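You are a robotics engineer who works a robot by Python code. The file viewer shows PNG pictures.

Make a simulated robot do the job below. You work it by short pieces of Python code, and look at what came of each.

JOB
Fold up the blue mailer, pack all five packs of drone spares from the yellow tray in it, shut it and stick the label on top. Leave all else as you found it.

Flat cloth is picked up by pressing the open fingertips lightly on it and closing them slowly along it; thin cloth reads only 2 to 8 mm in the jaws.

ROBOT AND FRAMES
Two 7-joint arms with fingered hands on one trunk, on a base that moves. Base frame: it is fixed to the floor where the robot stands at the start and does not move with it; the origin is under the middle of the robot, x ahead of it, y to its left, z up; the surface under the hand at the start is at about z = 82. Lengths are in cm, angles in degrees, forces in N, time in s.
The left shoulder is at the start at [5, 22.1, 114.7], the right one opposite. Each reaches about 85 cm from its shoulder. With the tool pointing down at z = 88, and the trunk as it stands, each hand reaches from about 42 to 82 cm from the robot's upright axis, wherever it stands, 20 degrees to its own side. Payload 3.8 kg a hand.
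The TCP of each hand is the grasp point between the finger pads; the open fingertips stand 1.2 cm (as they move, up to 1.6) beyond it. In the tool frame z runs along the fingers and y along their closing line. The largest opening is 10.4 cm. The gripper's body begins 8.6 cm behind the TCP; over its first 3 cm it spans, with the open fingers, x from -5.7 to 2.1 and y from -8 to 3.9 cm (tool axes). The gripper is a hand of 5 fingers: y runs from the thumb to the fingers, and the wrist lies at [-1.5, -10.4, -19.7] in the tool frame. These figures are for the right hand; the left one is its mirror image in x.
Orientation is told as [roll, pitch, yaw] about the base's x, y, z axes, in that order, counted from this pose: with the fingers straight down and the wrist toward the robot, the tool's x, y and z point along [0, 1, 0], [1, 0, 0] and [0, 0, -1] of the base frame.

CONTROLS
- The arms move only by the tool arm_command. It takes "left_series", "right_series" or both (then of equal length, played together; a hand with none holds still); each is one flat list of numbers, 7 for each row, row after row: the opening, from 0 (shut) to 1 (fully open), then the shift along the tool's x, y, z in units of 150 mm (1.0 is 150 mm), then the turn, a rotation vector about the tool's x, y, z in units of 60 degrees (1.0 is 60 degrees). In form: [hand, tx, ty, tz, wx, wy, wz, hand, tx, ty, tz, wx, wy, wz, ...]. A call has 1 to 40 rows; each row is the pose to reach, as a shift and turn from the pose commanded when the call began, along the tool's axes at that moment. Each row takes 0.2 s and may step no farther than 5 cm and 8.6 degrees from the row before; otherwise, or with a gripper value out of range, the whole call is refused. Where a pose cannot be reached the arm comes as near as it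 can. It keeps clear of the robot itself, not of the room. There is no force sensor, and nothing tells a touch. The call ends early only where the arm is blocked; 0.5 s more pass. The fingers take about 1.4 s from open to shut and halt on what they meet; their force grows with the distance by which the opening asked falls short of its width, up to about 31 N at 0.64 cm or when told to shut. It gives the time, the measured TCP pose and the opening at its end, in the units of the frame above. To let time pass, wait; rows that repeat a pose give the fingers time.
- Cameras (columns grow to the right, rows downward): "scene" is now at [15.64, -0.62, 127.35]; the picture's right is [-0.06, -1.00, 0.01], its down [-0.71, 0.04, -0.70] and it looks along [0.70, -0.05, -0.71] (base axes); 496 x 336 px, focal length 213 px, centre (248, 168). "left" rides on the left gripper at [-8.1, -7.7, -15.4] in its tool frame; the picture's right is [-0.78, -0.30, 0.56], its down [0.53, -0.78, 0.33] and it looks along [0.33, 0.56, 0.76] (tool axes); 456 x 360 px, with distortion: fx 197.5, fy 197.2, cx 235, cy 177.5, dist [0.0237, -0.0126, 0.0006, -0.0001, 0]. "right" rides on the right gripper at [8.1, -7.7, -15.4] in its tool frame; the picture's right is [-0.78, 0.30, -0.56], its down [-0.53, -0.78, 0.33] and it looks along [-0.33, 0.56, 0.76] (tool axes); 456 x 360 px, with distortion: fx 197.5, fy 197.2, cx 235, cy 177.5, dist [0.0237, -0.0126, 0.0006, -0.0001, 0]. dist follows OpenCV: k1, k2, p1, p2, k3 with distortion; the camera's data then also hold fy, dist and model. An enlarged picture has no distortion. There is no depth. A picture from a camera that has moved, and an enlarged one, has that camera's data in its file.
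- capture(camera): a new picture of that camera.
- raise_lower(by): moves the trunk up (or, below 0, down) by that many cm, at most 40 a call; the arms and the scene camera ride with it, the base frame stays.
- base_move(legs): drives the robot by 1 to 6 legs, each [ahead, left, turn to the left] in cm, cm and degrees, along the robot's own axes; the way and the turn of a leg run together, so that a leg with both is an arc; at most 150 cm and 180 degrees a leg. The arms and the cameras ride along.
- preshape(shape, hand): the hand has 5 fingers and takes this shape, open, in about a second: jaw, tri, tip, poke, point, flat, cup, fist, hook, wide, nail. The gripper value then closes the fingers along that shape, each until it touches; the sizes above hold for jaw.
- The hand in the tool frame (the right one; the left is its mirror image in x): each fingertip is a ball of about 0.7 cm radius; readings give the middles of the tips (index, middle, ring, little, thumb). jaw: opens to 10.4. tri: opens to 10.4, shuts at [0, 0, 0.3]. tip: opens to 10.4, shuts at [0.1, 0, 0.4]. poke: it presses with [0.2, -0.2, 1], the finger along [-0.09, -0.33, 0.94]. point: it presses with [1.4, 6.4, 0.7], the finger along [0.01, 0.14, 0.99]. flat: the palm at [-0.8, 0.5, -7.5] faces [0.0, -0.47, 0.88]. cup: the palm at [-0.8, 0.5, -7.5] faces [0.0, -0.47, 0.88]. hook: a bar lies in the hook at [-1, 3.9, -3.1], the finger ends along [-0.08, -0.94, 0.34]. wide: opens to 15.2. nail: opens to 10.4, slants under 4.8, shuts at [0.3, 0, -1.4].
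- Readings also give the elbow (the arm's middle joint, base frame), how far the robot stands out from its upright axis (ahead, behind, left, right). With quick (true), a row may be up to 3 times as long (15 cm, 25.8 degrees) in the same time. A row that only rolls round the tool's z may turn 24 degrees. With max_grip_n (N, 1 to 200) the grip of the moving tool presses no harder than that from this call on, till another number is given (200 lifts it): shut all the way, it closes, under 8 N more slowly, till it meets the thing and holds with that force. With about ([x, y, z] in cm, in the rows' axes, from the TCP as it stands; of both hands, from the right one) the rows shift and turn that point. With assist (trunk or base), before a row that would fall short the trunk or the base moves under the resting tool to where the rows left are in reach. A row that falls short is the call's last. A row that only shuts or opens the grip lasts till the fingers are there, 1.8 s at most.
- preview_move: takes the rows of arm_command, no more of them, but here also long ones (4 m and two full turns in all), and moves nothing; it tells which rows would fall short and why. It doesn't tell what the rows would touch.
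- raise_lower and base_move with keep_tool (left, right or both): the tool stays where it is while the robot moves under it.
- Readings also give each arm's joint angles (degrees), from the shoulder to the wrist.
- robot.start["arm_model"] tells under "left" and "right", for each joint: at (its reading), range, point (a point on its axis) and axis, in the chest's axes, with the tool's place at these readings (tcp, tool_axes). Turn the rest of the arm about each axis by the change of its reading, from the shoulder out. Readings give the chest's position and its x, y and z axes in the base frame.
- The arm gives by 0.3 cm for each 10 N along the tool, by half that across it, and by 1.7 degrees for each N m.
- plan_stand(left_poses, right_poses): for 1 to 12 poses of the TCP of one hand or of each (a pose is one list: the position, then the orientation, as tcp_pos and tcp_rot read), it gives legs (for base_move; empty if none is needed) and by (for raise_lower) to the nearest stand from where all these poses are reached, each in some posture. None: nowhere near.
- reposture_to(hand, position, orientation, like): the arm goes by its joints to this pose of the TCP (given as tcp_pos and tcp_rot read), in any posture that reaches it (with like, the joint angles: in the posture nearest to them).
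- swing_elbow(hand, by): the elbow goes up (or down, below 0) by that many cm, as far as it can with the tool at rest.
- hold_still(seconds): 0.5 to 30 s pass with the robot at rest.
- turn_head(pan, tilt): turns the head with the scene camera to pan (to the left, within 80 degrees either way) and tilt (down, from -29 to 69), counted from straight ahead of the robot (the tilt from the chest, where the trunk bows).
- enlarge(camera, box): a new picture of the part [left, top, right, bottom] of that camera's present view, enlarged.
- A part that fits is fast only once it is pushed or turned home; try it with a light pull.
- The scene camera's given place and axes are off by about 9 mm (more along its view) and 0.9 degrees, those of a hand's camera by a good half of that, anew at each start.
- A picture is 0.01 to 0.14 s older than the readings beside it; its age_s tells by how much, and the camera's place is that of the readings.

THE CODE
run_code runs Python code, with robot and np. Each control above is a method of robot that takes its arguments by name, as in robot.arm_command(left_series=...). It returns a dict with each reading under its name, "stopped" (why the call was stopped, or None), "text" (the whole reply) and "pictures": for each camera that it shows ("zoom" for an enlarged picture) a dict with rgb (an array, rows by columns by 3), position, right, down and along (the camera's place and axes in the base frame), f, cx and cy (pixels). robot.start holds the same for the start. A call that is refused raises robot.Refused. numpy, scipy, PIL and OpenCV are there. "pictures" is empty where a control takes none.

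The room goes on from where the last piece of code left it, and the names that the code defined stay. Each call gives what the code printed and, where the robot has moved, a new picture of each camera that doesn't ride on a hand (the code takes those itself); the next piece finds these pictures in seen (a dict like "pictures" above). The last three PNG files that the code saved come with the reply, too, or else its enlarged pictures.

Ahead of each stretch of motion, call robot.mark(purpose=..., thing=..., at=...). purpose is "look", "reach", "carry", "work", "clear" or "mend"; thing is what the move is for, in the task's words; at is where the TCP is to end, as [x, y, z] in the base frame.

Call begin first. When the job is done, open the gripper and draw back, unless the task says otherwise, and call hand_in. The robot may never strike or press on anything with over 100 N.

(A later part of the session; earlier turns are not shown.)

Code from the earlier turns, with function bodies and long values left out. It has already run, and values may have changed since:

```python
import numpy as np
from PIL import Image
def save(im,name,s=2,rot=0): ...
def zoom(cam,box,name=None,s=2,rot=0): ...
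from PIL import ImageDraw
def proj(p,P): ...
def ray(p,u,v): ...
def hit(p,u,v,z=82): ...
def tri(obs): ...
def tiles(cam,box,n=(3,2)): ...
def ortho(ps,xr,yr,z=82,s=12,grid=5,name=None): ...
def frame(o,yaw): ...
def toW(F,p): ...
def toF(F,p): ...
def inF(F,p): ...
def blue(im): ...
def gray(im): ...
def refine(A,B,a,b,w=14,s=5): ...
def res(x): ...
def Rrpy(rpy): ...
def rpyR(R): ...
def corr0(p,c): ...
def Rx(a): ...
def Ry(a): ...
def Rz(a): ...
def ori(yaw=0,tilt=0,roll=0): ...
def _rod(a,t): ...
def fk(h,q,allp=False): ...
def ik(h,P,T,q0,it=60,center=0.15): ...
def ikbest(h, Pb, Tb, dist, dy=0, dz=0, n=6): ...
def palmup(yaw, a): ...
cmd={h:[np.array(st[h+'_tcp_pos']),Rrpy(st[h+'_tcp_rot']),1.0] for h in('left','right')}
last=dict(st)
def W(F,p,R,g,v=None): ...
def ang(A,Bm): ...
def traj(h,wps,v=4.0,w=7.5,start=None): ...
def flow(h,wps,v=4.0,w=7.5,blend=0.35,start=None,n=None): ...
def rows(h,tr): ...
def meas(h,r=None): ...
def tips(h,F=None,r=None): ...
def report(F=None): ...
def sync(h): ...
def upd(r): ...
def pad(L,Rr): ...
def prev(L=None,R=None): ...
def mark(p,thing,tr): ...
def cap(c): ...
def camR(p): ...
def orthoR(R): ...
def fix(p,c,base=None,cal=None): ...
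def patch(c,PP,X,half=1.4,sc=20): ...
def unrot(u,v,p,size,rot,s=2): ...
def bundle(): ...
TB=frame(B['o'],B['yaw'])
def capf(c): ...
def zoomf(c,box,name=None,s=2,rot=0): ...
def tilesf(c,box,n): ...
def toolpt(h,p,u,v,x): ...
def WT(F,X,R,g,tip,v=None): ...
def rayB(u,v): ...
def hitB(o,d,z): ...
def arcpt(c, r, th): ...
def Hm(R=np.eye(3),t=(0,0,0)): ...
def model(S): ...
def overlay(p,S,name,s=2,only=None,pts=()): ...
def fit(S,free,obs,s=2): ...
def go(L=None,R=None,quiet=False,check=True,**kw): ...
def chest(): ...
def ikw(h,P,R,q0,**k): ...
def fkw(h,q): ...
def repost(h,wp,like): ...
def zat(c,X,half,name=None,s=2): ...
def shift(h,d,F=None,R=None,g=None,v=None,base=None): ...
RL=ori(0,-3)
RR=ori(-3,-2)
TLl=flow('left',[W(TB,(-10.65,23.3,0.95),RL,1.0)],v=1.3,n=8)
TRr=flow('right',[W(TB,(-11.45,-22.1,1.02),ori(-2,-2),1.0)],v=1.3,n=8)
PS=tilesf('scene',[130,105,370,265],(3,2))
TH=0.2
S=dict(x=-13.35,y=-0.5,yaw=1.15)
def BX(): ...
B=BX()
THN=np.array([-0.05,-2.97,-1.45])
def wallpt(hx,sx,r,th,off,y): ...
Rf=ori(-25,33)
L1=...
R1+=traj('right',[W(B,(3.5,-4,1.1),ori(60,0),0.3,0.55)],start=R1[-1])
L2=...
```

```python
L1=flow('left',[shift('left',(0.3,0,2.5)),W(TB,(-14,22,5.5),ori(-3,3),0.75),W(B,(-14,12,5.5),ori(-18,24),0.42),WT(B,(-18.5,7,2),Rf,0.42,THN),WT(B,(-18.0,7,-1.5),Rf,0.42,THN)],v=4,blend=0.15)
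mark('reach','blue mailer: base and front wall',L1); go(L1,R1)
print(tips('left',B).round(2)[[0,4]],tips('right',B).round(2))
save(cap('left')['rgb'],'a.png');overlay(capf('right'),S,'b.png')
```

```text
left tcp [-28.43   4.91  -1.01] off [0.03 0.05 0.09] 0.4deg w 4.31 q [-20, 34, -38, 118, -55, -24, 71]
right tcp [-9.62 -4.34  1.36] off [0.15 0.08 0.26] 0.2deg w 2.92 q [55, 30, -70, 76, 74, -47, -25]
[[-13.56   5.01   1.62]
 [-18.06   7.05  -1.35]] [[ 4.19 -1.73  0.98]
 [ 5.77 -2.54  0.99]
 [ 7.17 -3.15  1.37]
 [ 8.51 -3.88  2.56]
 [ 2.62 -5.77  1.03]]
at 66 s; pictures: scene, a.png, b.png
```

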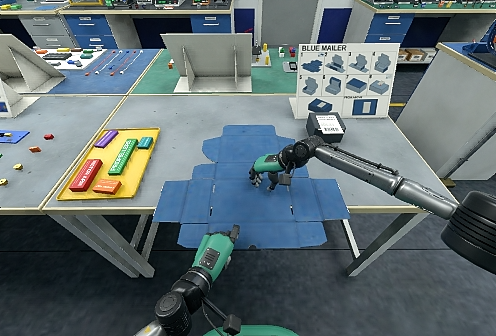

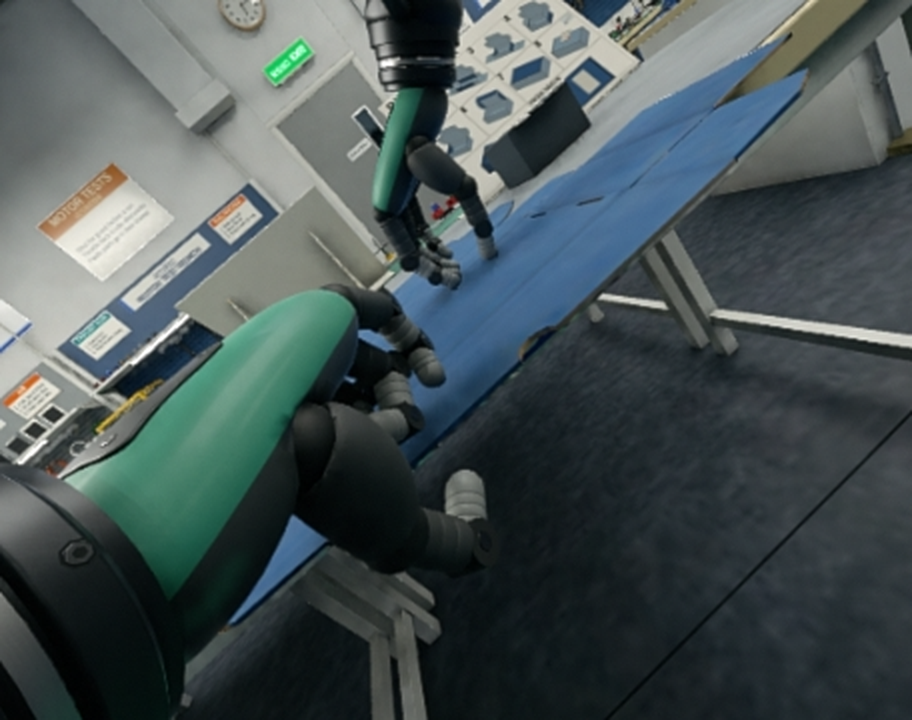

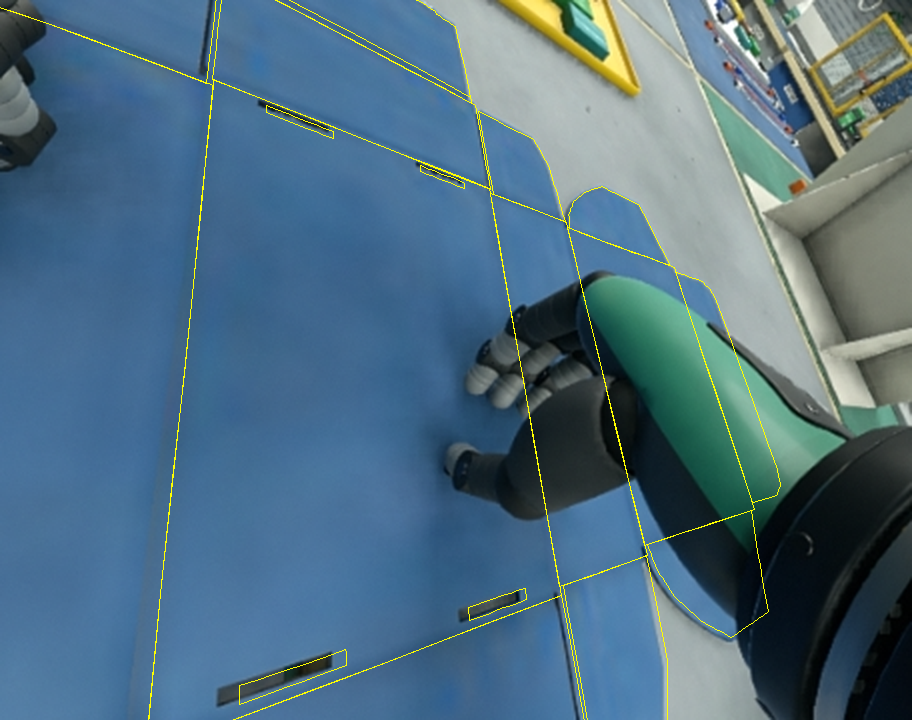

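```python
L2=flow('left',[WT(B,wallpt(-8.3,-1,6.8,-6,0.85,6),Rf,0.42,THN)]+[WT(B,wallpt(-8.3,-1,6.8,th,0.85,6),Rf,0.42,THN) for th in range(5,116,5)],v=1.5,blend=0.05)
L2+=[L2[-1]]
L2+=flow('left',[WT(B,wallpt(-8.3,-1,6.8,th,0.85,6),Rf,0.42,THN) for th in range(110,59,-10)],v=2,blend=0.05,start=L2[-1])
mark('work','blue mailer: fold the front wall up',L2); go(L2)
save(cap('left')['rgb'],'a.png');S['F']=90;overlay(capf('right'),S,'b.png');zs=zoomf('scene',[150,130,350,265]);overlay(zs,S,'c.png')
```

```text
left tcp [-22.86   3.85   6.13] off [ 0.03 -0.12  0.16] 0.4deg w 4.36 q [-3, 39, -44, 124, -30, -36, 57]
right tcp [-9.66 -4.32  1.36] off [0.11 0.11 0.26] 0.2deg w 3.27 q [55, 30, -70, 77, 74, -47, -25]
at 70 s; pictures: scene, a.png, b.png, c.png
```

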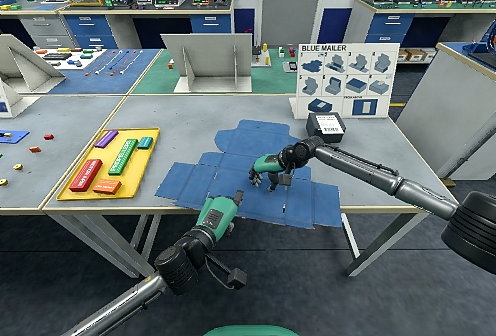

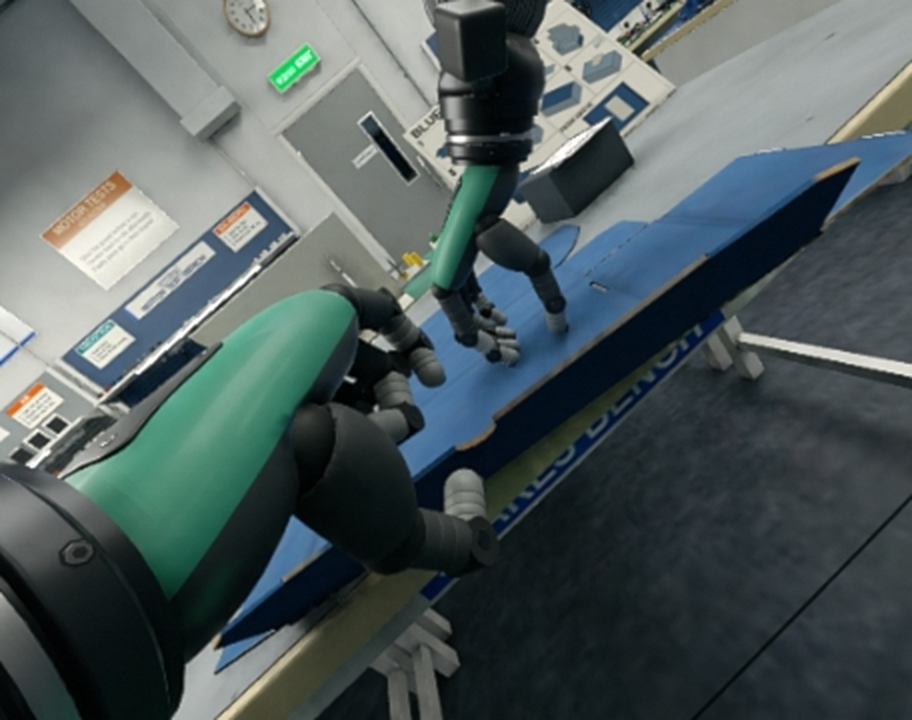

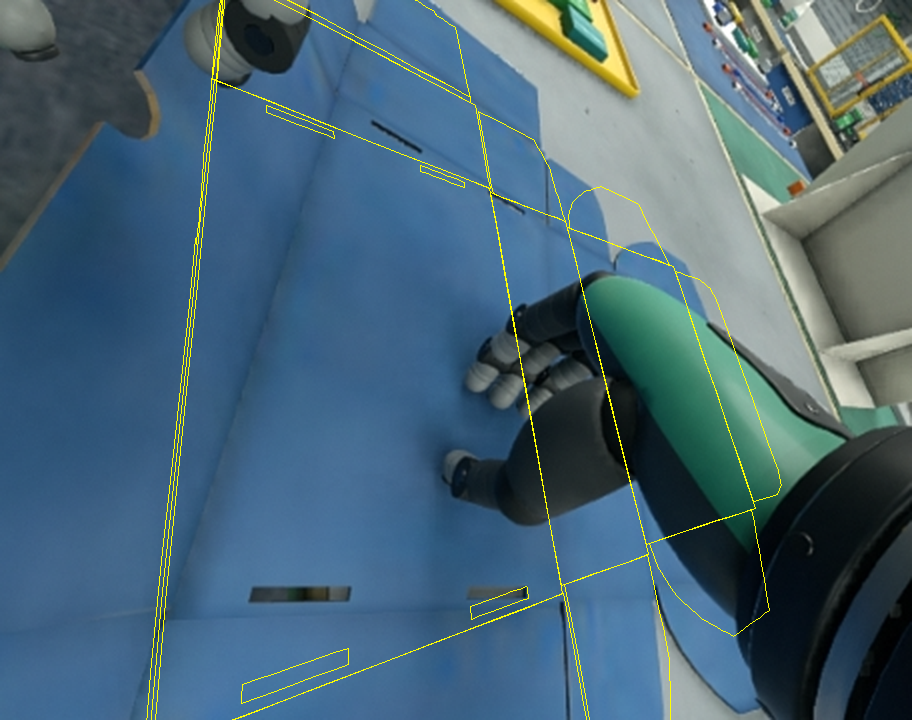

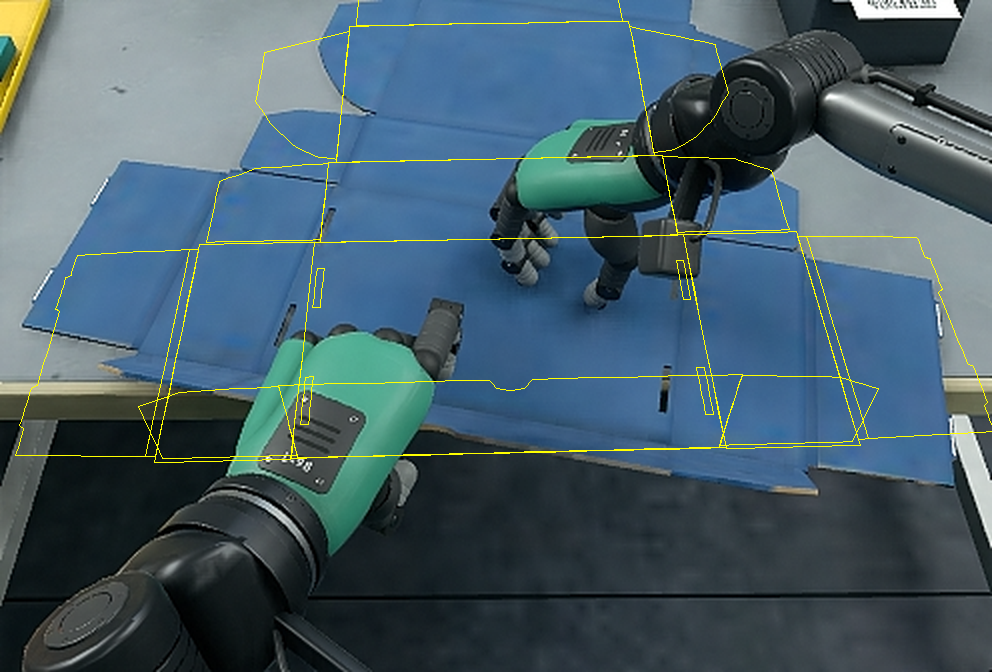

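```python
pr=capf('right');pl=capf('left')
S=fit(S,['x','y','yaw','F'],[(zs,'iL',11,121,160),(zs,'iL',2,22,325),(zs,'iR',2,931,280),(zs,'iR',11,953,484),(zs,'eFR',2,816,490),(zs,'eFL',2,98,364),(pr,'F',3,103,122),(pr,'F',7,138,72),(pl,'F',3,494,417),(pl,'eFR',2,858,160)])
overlay(zs,S,'c.png');overlay(pr,S,'b.png');B=BX();print(tips('right',B).round(2),tips('left',B).round(2)[[0,4]])
```

```text
{'x': -10.53, 'y': 0.77, 'yaw': -11.58, 'F': 48.92} resid [0.07 0.04 0.08 0.02 0.1  0.09 0.04 0.14 0.11 0.06]
[[ 2.02 -2.45  0.94]
 [ 3.61 -3.06  1.  ]
 [ 5.14 -3.29  1.37]
 [ 6.61 -3.71  2.56]
 [ 1.19 -7.11  1.07]] [[-11.16   0.17   8.76]
 [-16.     1.17   5.79]]
at 70 s; pictures: c.png, b.png
```

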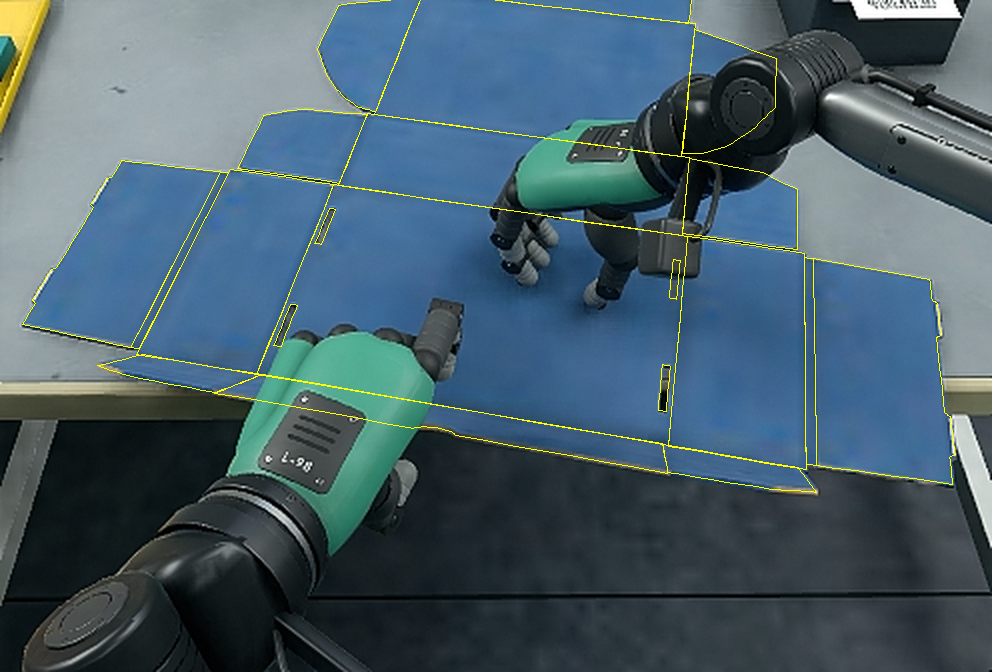

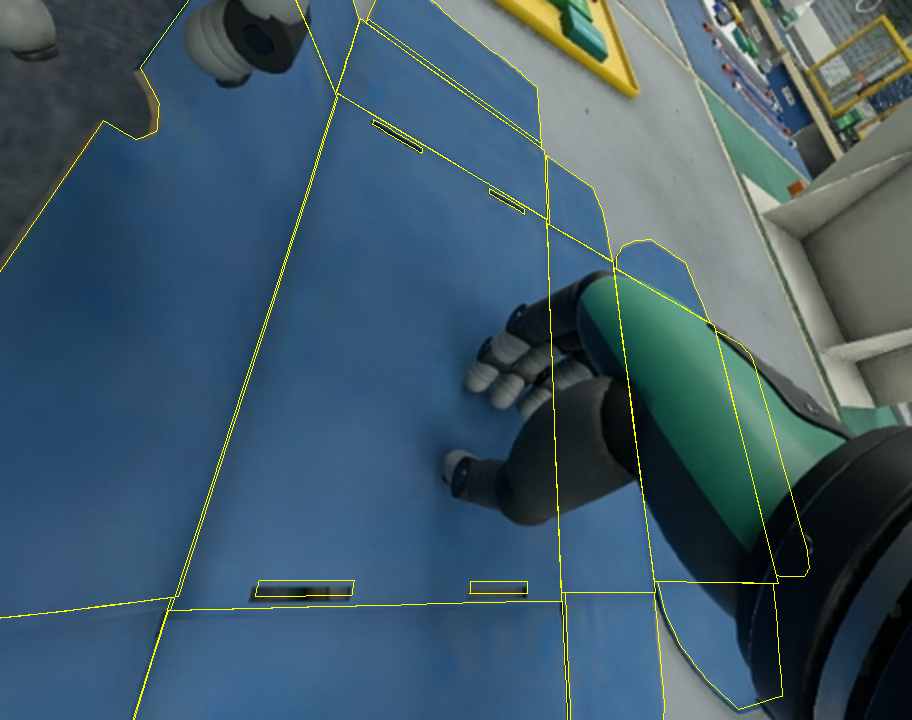

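```python
Rf=ori(-20,36)
R1=traj('right',[shift('right',(0,0,-0.45),v=0.23)])
L2=flow('left',[WT(B,wallpt(-8.2,-1,6.6,th,0.9+0.001*th,5),Rf,0.42,THN) for th in range(39,125,5)],v=1.4,blend=0.1)
L2+=[L2[-1]]
mark('work','blue mailer: fold the front wall up',L2); go(L2,R1)
zs=zoomf('scene',[150,130,350,265]);S['F']=124;overlay(zs,S,'c.png');pr=capf('right');overlay(pr,S,'b.png');pl=capf('left');overlay(pl,S,'a.png')
```

```text
left tcp [-12.05   5.     6.8 ] off [-0.07 -0.09  0.08] 0.1deg w 4.36 q [21, 42, -51, 107, -12, -21, 55]
right tcp [-9.54 -4.39  1.48] off [0.23 0.03 0.83] 0.3deg w 2.94 q [55, 30, -70, 76, 74, -47, -25]
at 73 s; pictures: scene, c.png, b.png, a.png
```

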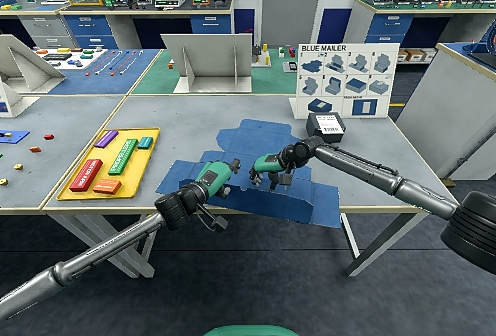

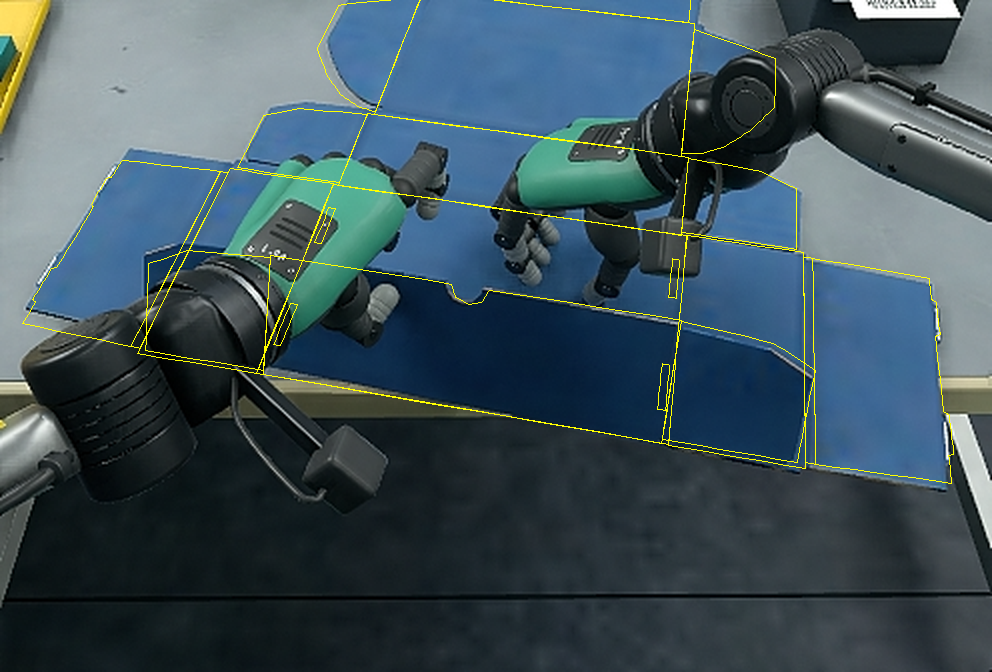

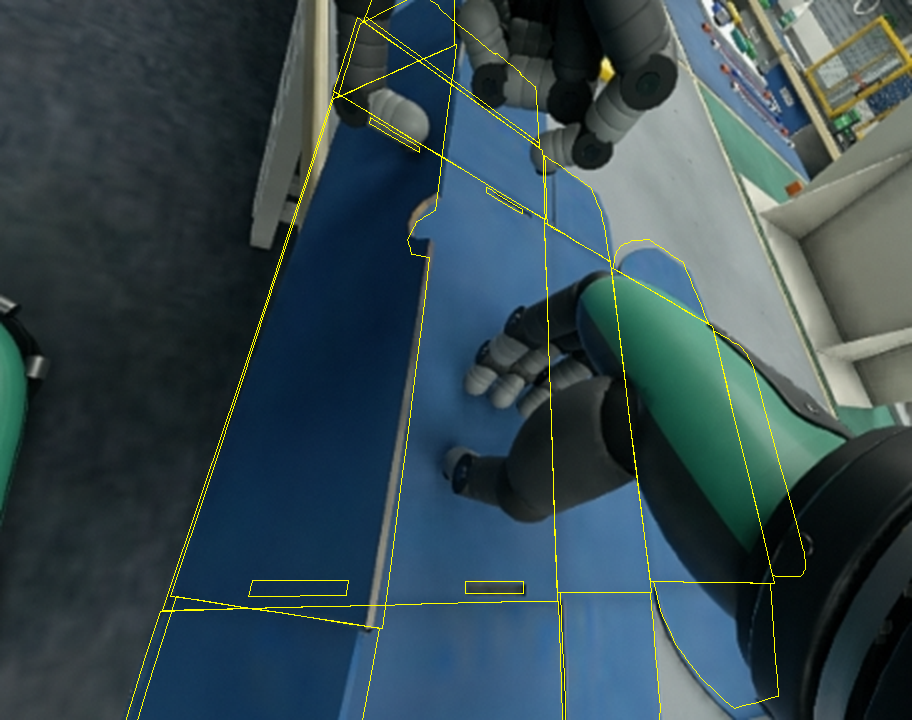

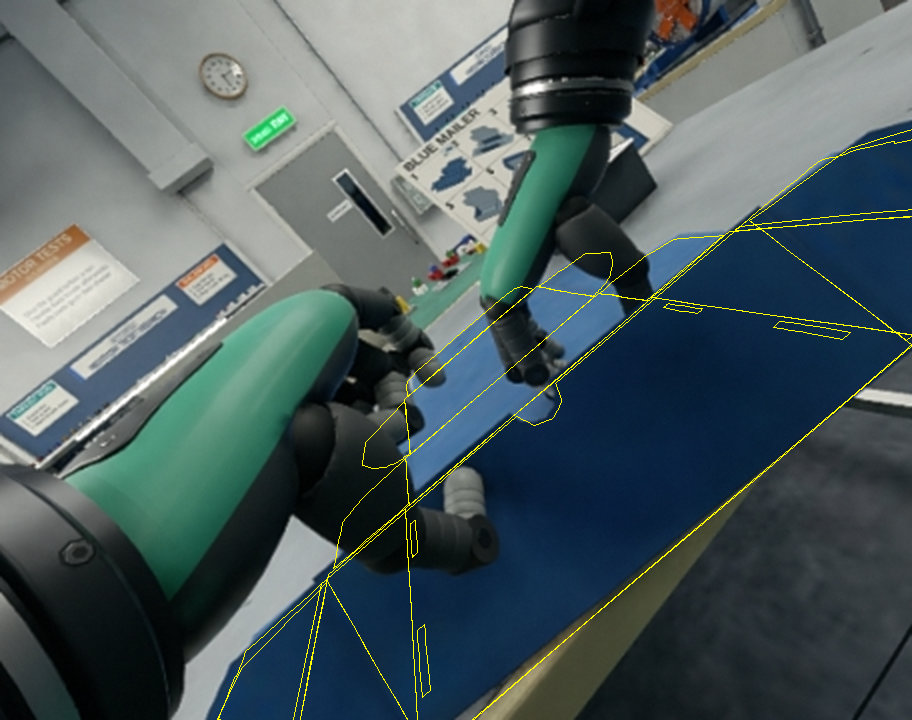

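```python
L2=flow('left',[WT(B,wallpt(-8.2,-1,6.6,th,1.0,5),Rf,0.42,THN) for th in range(114,60,-10)],v=2,blend=0.1)
mark('clear','blue mailer: front wall',L2); go(L2)
S.update(F=88,yaw=-12.8)
zs=zoomf('scene',[150,130,350,265]);overlay(zs,S,'c.png');pr=capf('right');overlay(pr,S,'b.png')
```

```text
left tcp [-18.41   6.43   6.22] off [0.06 0.01 0.05] 0.1deg w 4.36 q [6, 47, -44, 117, -21, -21, 59]
right tcp [-9.5  -4.45  1.45] off [ 0.27 -0.03  0.8 ] 0.2deg w 3.24 q [55, 30, -70, 76, 74, -47, -25]
at 75 s; pictures: scene, c.png, b.png
```

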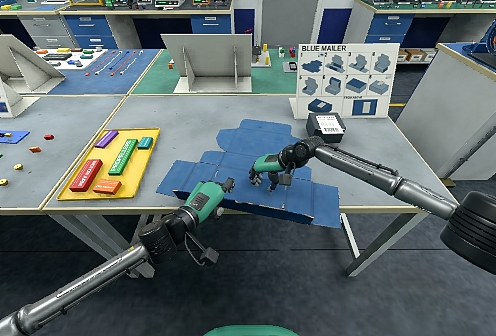

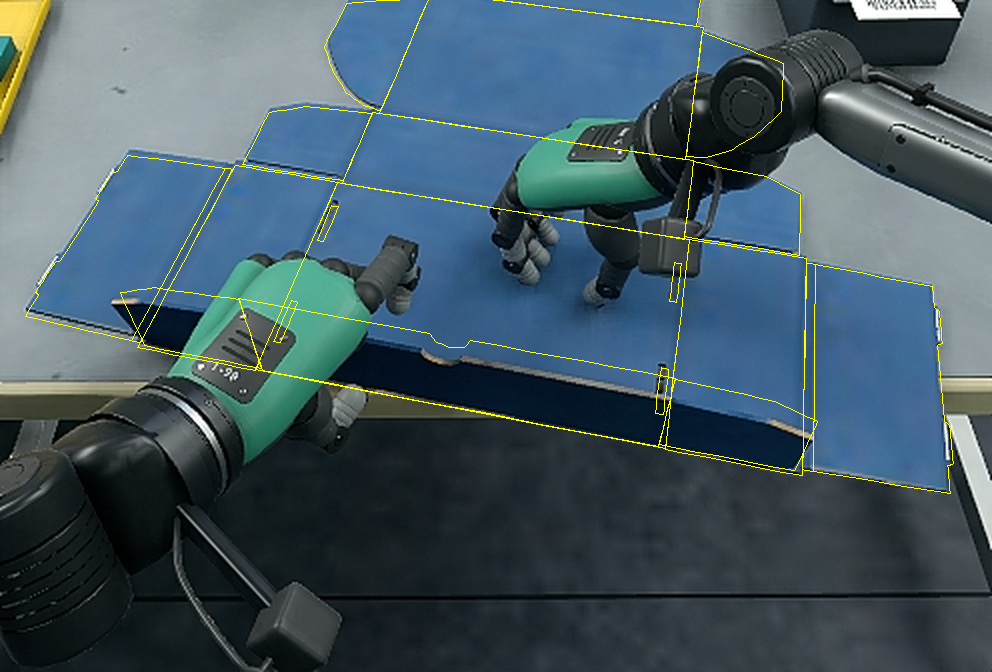

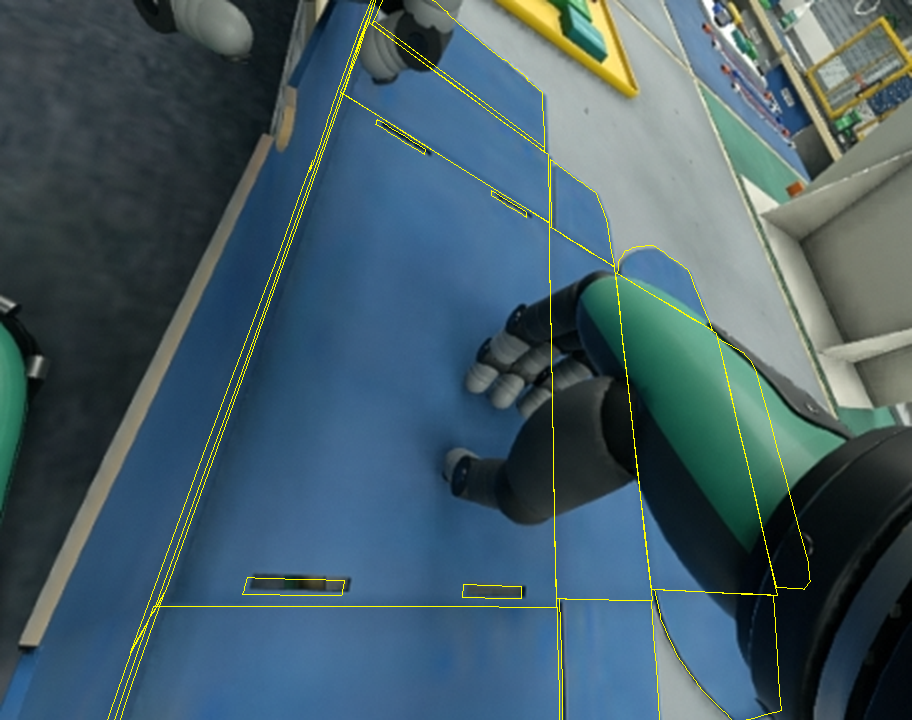

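```python
S=fit(S,['x','y','yaw','F'],[(zs,'iL',11,130,150),(zs,'iL',2,26,311),(zs,'iR',2,932,283),(zs,'iR',11,948,488),(zs,'eFR',2,812,436),(zs,'eFL',2,112,299),(zs,'F',3,460,356),(pr,'F',3,274,137),(pr,'F',2,38,648)])
B=BX();print(tips('right',B).round(2),tips('left',B).round(2)[[0,4]])
```

```text
{'x': -10.12, 'y': 0.84, 'yaw': -13.09, 'F': 77.56} resid [0.03 0.1  0.1  0.1  0.07 0.16 0.16 0.04 0.16]
[[ 1.83 -2.7   1.08]
 [ 3.42 -3.18  1.1 ]
 [ 5.02 -3.4   1.46]
 [ 6.5  -3.78  2.66]
 [ 1.22 -7.24  1.15]] [[ -8.     3.05   8.93]
 [-12.53   4.48   5.57]]
at 75 s; pictures: none, as the robot has not moved
```

```python
Rf=ori(-20,36)
L2=flow('left',[WT(B,wallpt(-8.2,-1,6.6,th,1.02,5.3),Rf,0.42,THN) for th in range(70,135,4)],v=1.6,blend=0.1)
L2+=[L2[-1]]
mark('work','blue mailer: fold the front wall up',L2); go(L2)
pr1=capf('right')
L3=flow('left',[WT(B,wallpt(-8.2,-1,6.8,th,1.02,5.3),Rf,0.42,THN) for th in(120,105,90,80)]+[WT(B,(-11,8,11.5),ori(-25,36),0.42,THN),W(B,(-5,20,16),ori(-45,42),0.6)],v=3,blend=0.08)
R3=[tuple(cmd['right'])]*4+traj('right',[shift('right',(0,0,0.5),v=0.25)])
mark('clear','blue mailer: front wall',L3); go(L3,R3)
S.update(F=87)
zs=zoomf('scene',[150,130,350,265]);overlay(zs,S,'c.png');pr=capf('right');overlay(pr,S,'b.png');overlay(pr1,{**S,'F':133},'a.png')
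```

```text
left tcp [-10.54   5.17   6.39] off [-0.14 -0.08  0.26] 0.3deg w 4.31 q [25, 42, -53, 102, -9, -17, 54]
right tcp [-9.5  -4.27  1.43] off [0.27 0.16 0.78] 0.4deg w 3.25 q [55, 30, -70, 76, 74, -46, -26]
left tcp [-10.24  21.5   16.18] off [0.22 0.05 0.18] 0.2deg w 6.17 q [56, 70, -76, 90, -4, 37, 70]
right tcp [-9.66 -4.46  1.43] off [ 0.11 -0.03  0.28] 0.2deg w 3.19 q [55, 30, -70, 76, 74, -47, -25]
at 80 s; pictures: scene, c.png, b.png, a.png
```

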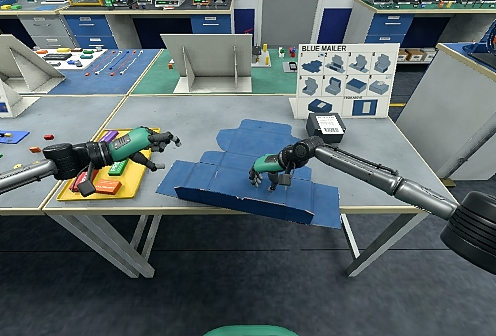

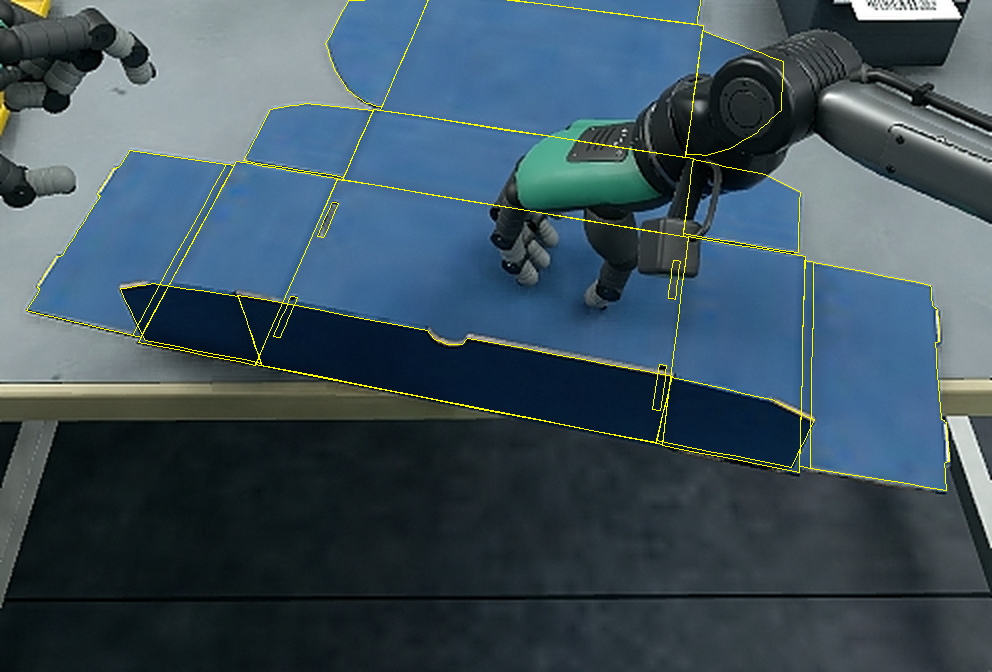

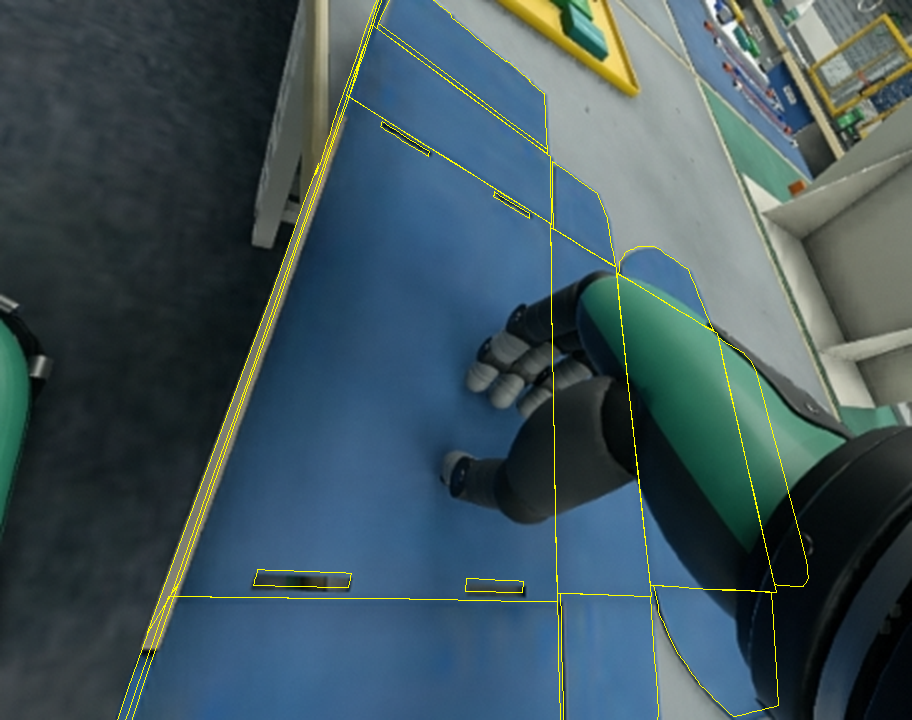

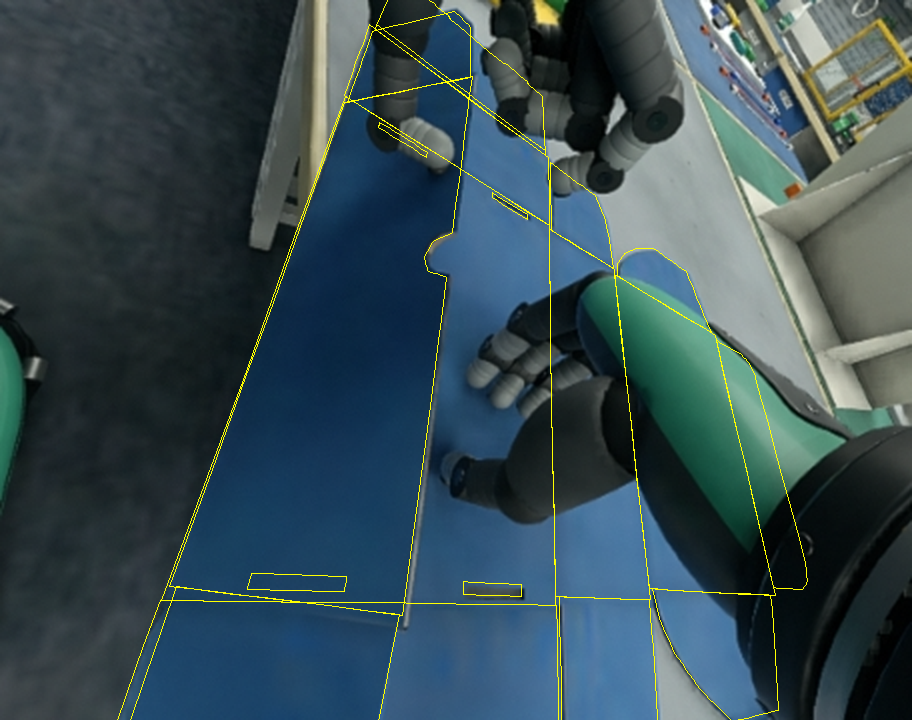

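```python
robot.mark(purpose='reach',thing='blue mailer: back wall',at=[float(x) for x in toW(B,(13,20,4))])
upd(robot.preshape(shape='flat',hand='left')); cmd['left'][2]=1.0
print(last['left_fingertips'],last['left_grip_width'])
P,R=meas('left')
za=zat('scene',P+R@[0,0,-8],62,'a.png');pl=capf('left');save(pl['rgb'],'b.png')
def toolgrid(p,h,name,pts,s=2):
    P,R=meas(h);I=Image.fromarray(p['rgb']);I=I.resize((int(I.width*s),int(I.height*s)),Image.LANCZOS);D=ImageDraw.Draw(I)
    for c,r in pts:
        X=P+R@np.array(c,float);d=(X-p['position'])@p['along']
        if d<1: continue
        u,v=proj(p,X)*s;rr=p['f']*r/d*s;D.ellipse([u-rr,v-rr,u+rr,v+rr],outline=(255,255,0))
    I.save(name)
```

```text
[[-1.14, 9.35, -2.19], [1.01, 10.4, -1.56], [3.21, 9.18, -1.79], [5.66, 6.64, -2.84], [-4.81, 5.12, -4.5]] 9.61
at 81 s; pictures: scene, a.png, b.png
```

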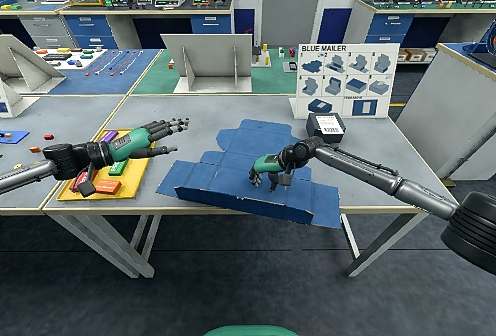

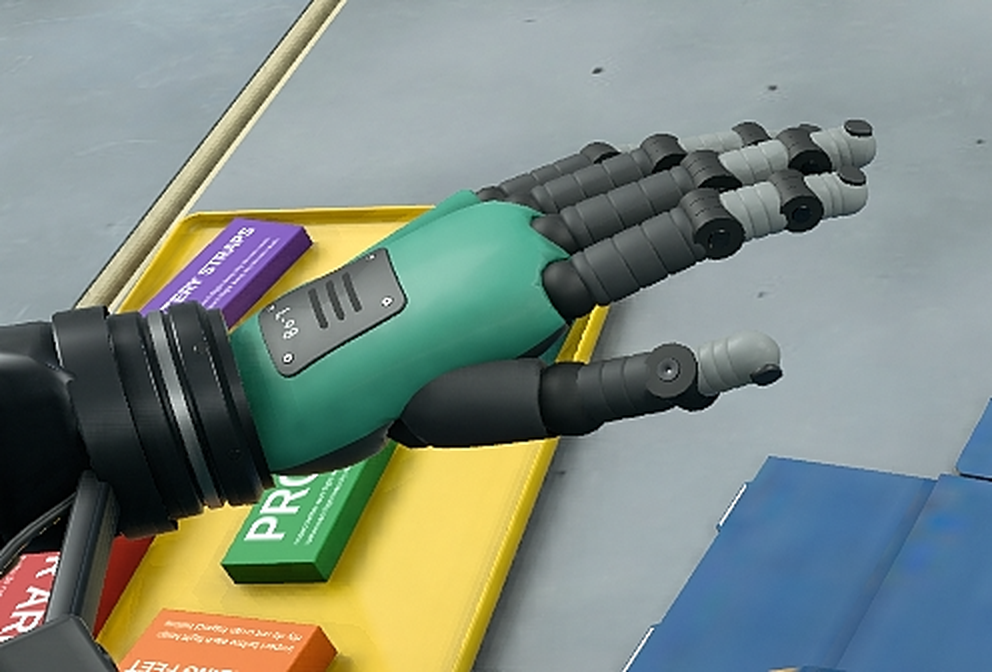

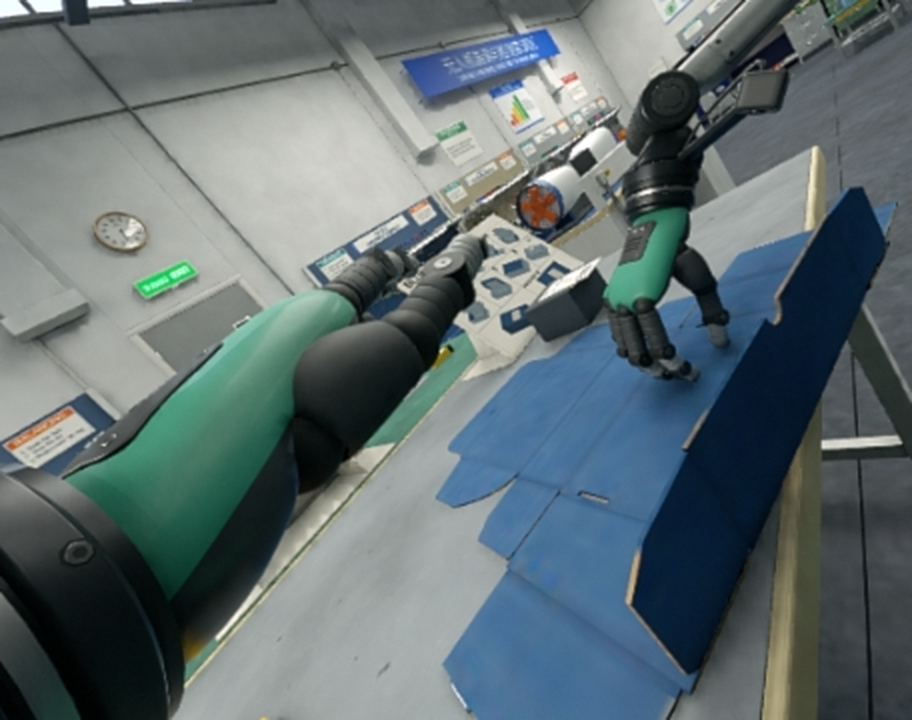

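```python
for n,u,v,x in[('iMCP',567,290,-1.0),('iPIP',718,237,-2.15),('iDIP',801,211,-2.05),('itip',843,193,-1.14),('mtip',853,148,1.0),('tbase',400,420,-1.2),('tMCP',570,400,-3.2),('tIP',680,378,-4.1),('ttip',753,360,-4.81),('flange',250,400,1.5),('flange2',90,430,1.5),('plate',332,312,1.5),('knuck',520,205,1.5)]:
    print(n,toolpt('left',za,u,v,x).round(2))
P,R=meas('left');d=np.linalg.norm(P+R@[1.5,-6,-14]-za['position']);print('px/cm',za['f']*2/((P+R@[1.5,-6,-14]-za['position'])@za['along']))
zb=zat('left',tips('right')[0]+[0,0,13],75,'b.png')
zc=zat('scene',P+R@[0,-10,-18],62,'a.png')
```

```text
iMCP [-1.   2.7 -7.7]
iPIP [-2.15  6.58 -5.37]
iDIP [-2.05  8.4  -3.54]
itip [-1.14  9.23 -2.12]
mtip [ 1.   10.09 -1.35]
tbase [-1.2  -3.01 -9.8 ]
tMCP [-3.2   0.39 -6.93]
tIP [-4.1   2.71 -4.96]
ttip [-4.81  4.42 -3.77]
flange [  1.5   -5.32 -12.45]
flange2 [  1.5   -7.67 -15.59]
plate [  1.5   -1.73 -11.85]
knuck [ 1.5   3.64 -9.01]
px/cm 34.83045299232969
at 81 s; pictures: b.png, a.png
```

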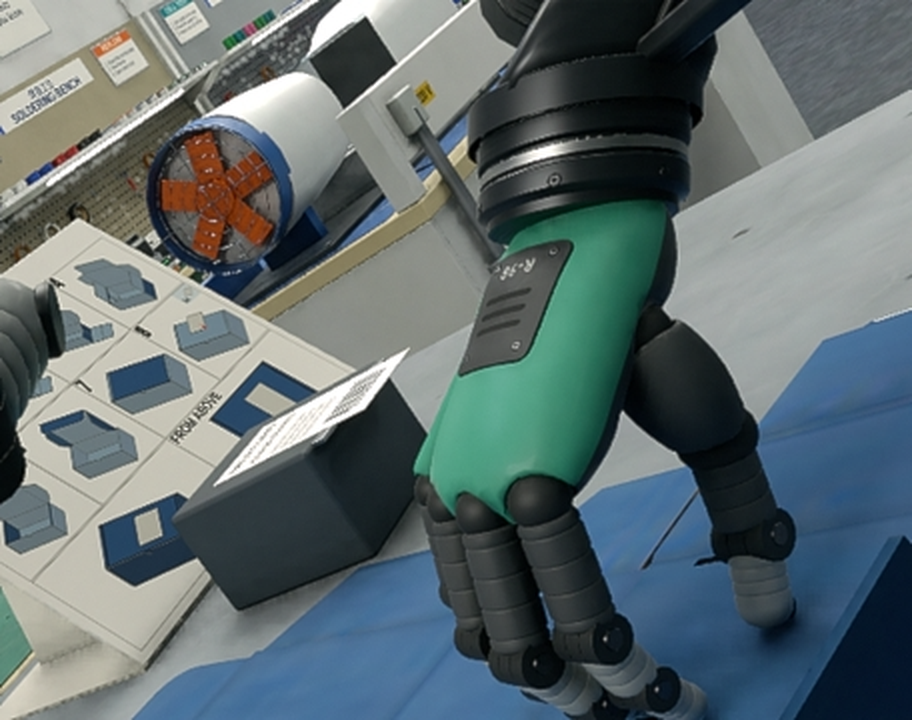

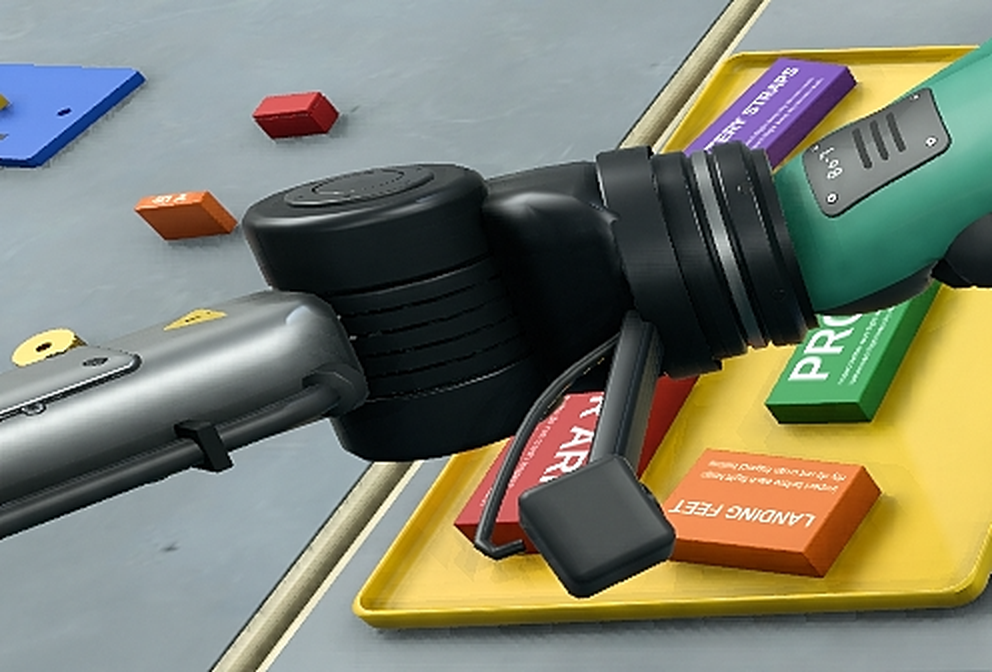

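```python
from scipy.optimize import brentq, minimize
FIXS=[('wrist',(-1.5,-10.4,-19.7),5.0),('flange',(-1.5,-8,-16.5),3.3),('flange',(-1.5,-6,-13.8),3.1),('cam',(8.4,-8.3,-16.2),2.1)]+[('cam',(x,-8.5,-16.8),1.0) for x in(2.5,4.5,6.3)]+[('palm',(x,y,z),1.55) for x in(0.5,-1.7,-3.9) for y,z in((-3.6,-11.6),(-1.4,-10.5),(0.8,-9.4),(2.2,-8.7))]
MCP=[(1.0,2.75,-7.8),(-1.0,3.0,-7.9),(-2.9,2.6,-8.1),(-4.6,2.0,-8.6),(0.3,-2.4,-9.4)]
LEN=[(4.1,2.45,2.15),(4.7,2.7,2.15),(4.3,2.5,2.1),(3.4,2.1,1.95),(4.7,3.1,2.5)]
RAD=[(.95,.9,.8,.68)]*4+[(1.3,1.3,1.0,.76)]
FN=['index','middle','ring','little','thumb']
def chain(i,tip):
    b=np.array(MCP[i]);d=np.array(tip)-b;D=np.linalg.norm(d);L=np.array(LEN[i]);e1=d/D
    bul=np.array([0,-1.,0.3]) if i==4 else np.array([0,0.8,-0.6]) if tip[2]>-3 else np.array([0,0.8,0.6])
    e2=bul-e1*(bul@e1);e2/=np.linalg.norm(e2)
    def pts(t):
        a=np.array([0,t,t*1.8]);return np.r_[[[0,0]],np.cumsum(np.c_[L*np.cos(a),-L*np.sin(a)],0)]
    if D>=L.sum(): P=pts(0)*D/L.sum()
    else:
        t=brentq(lambda t:np.linalg.norm(pts(t)[-1])-D,0,1.9);P=pts(t);a=-np.arctan2(P[-1,1],P[-1,0]);P=P@np.array([[np.cos(a),np.sin(a)],[-np.sin(a),np.cos(a)]])
    return b+np.outer(P[:,0],e1)+np.outer(P[:,1],e2)
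def tipset(shape,g):
    if shape=='jaw':
        o=np.array([[0.6,5.9,0.3],[-1.1,5.9,0.4],[-2.8,6,0],[-4.3,5.7,-1.9],[0,-6,0.2]]);c=np.array([[0.6,0.7,0.4],[-1.1,0.7,0.4],[-2.7,0.8,0],[-4.2,1,-1.2],[0,-0.8,0.3]]);return c+(o-c)*g
    if shape=='flat': return np.array([[1.14,9.35,-2.19],[-1.01,10.4,-1.56],[-3.21,9.18,-1.79],[-5.66,6.64,-2.84],[4.81,4.8,-4.2]])
    if shape in('nail','tip'):
        z=0.25 if shape=='tip' else np.interp(g,[0.46,1],[-1.42,0.2]);y=0.7+5.2*g
        return np.array([[0,y,z],[-.9,-.35,-4.6],[-2.5,-.8,-5.3],[-3.6,-.8,-6],[0,-y-.1,z]])
_sc={}
def spheres(h,shape,g):
    key=(h,shape,round(g,2))
    if key not in _sc:
        o=list(FIXS)
        for i,t in enumerate(tipset(shape,g)):
            P=chain(i,t);r=RAD[i]
            for k in range(3):
                for f in((0,.33,.66) if k==0 else (0,.5)): o.append((FN[i]+str(k),P[k]+(P[k+1]-P[k])*f,r[k]+(r[k+1]-r[k])*f+(0.3 if i==4 and k==0 and f>0 else 0)))
            o.append((FN[i]+'T',P[3],r[3]))
        C_=np.array([x[1] for x in o],float)
        if h=='left':C_[:,0]*=-1
        _sc[key]=([x[0] for x in o],C_,np.array([x[2] for x in o]))
    return _sc[key]
def tipt(h,shape,g,i):
    t=tipset(shape,g)[i].copy()
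    if h=='left':t[0]*=-1
    return t
def polydist(X,P,M):
    Xl=(X-M[:3,3])@M[:3,:3];Q=((P-M[:3,3])@M[:3,:3])[:,:2];A=Q;E=np.roll(Q,-1,0)-Q
    D=Xl[:,None,:2]-A[None];t=np.clip((D*E).sum(-1)/(E*E).sum(-1),0,1);d=np.linalg.norm(D-t[...,None]*E,axis=-1).min(1)
    y=Xl[:,1:2];c=((A[:,1]>y)!=((A+E)[:,1]>y))&(Xl[:,0:1]<A[:,0]+(y-A[:,1])*E[:,0]/np.where(E[:,1]==0,1e-9,E[:,1]))
    ins=c.sum(1)%2==1;d=np.where(ins,0,d);return np.hypot(d,Xl[:,2])-TH/2,Xl[:,2],ins
OBST={'table':((-17.4,-75,-4),(55,62,0)),'tray':((-14,35.3,0),(22,61,1.3)),'packs':((-12,37.5,0),(19,59,3.6)),'disp':((12,-36.6,0),(23.7,-24.6,7.4)),'label':((9.9,-34.7,7.2),(13,-26.8,7.5)),'sign':((29,-62,0),(42,-20.5,28))}
def clear(h,wp,shape,S,lim=0.3,skip=(),m=None):
    nm,C_,r=spheres(h,shape,wp[2]);X=toF(TB,wp[0]+C_@wp[1].T);out=[]
    for n,(P,M) in (m or model(S)).items():
        if n.startswith('slot') or n in skip: continue
        d,z,ins=polydist(X,P,M);d=d-r
        for part in set(np.array(nm)[d<lim]):
            k=[i for i in range(len(nm)) if nm[i]==part];i=k[int(np.argmin(d[k]))];out.append((round(float(d[i]),1),str(part),n+('+' if z[i]>0 else '-')))
    for n,(lo,hi) in OBST.items():
        if n in skip: continue
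        q=np.maximum(np.array(lo)-X,X-np.array(hi));d=np.linalg.norm(np.maximum(q,0),axis=1)+np.minimum(q.max(1),0)-r;i=int(d.argmin())
        if d[i]<(lim if n=='table' else max(lim,1.0)): out.append((round(float(d[i]),1),nm[i],n))
    return sorted(out)
def hh(a,sa,b,sb):
    n1,C1,r1=spheres('left',sa,a[2]);n2,C2,r2=spheres('right',sb,b[2]);D=np.linalg.norm((a[0]+C1@a[1].T)[:,None]-(b[0]+C2@b[1].T)[None],axis=-1)-r1[:,None]-r2[None]
    i,j=np.unravel_index(D.argmin(),D.shape);return round(float(D[i,j]),1),n1[i],n2[j]
def drawhands(p,name,shapes,s=2):
    I=Image.fromarray(p['rgb']);I=I.resize((int(I.width*s),int(I.height*s)),Image.LANCZOS);D=ImageDraw.Draw(I)
    for h,sh in shapes.items():
        P,R=meas(h);nm,C_,r=spheres(h,sh,cmd[h][2])
        for X,rr in zip(P+C_@R.T,r):
            d=(X-p['position'])@p['along']
            if d<3: continue
            u,v=proj(p,X)*s;q=p['f']*rr/d*s;D.ellipse([u-q,v-q,u+q,v+q],outline=(255,255,0))
    I.save(name)
drawhands(zb,'b.png',{'right':'jaw'});drawhands(zoomf('scene',[40,95,200,205]),'a.png',{'left':'flat'});drawhands(zoomf('scene',[235,130,335,200]),'c.png',{'right':'jaw'})
```

```text
at 81 s; pictures: b.png, a.png, c.png
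```

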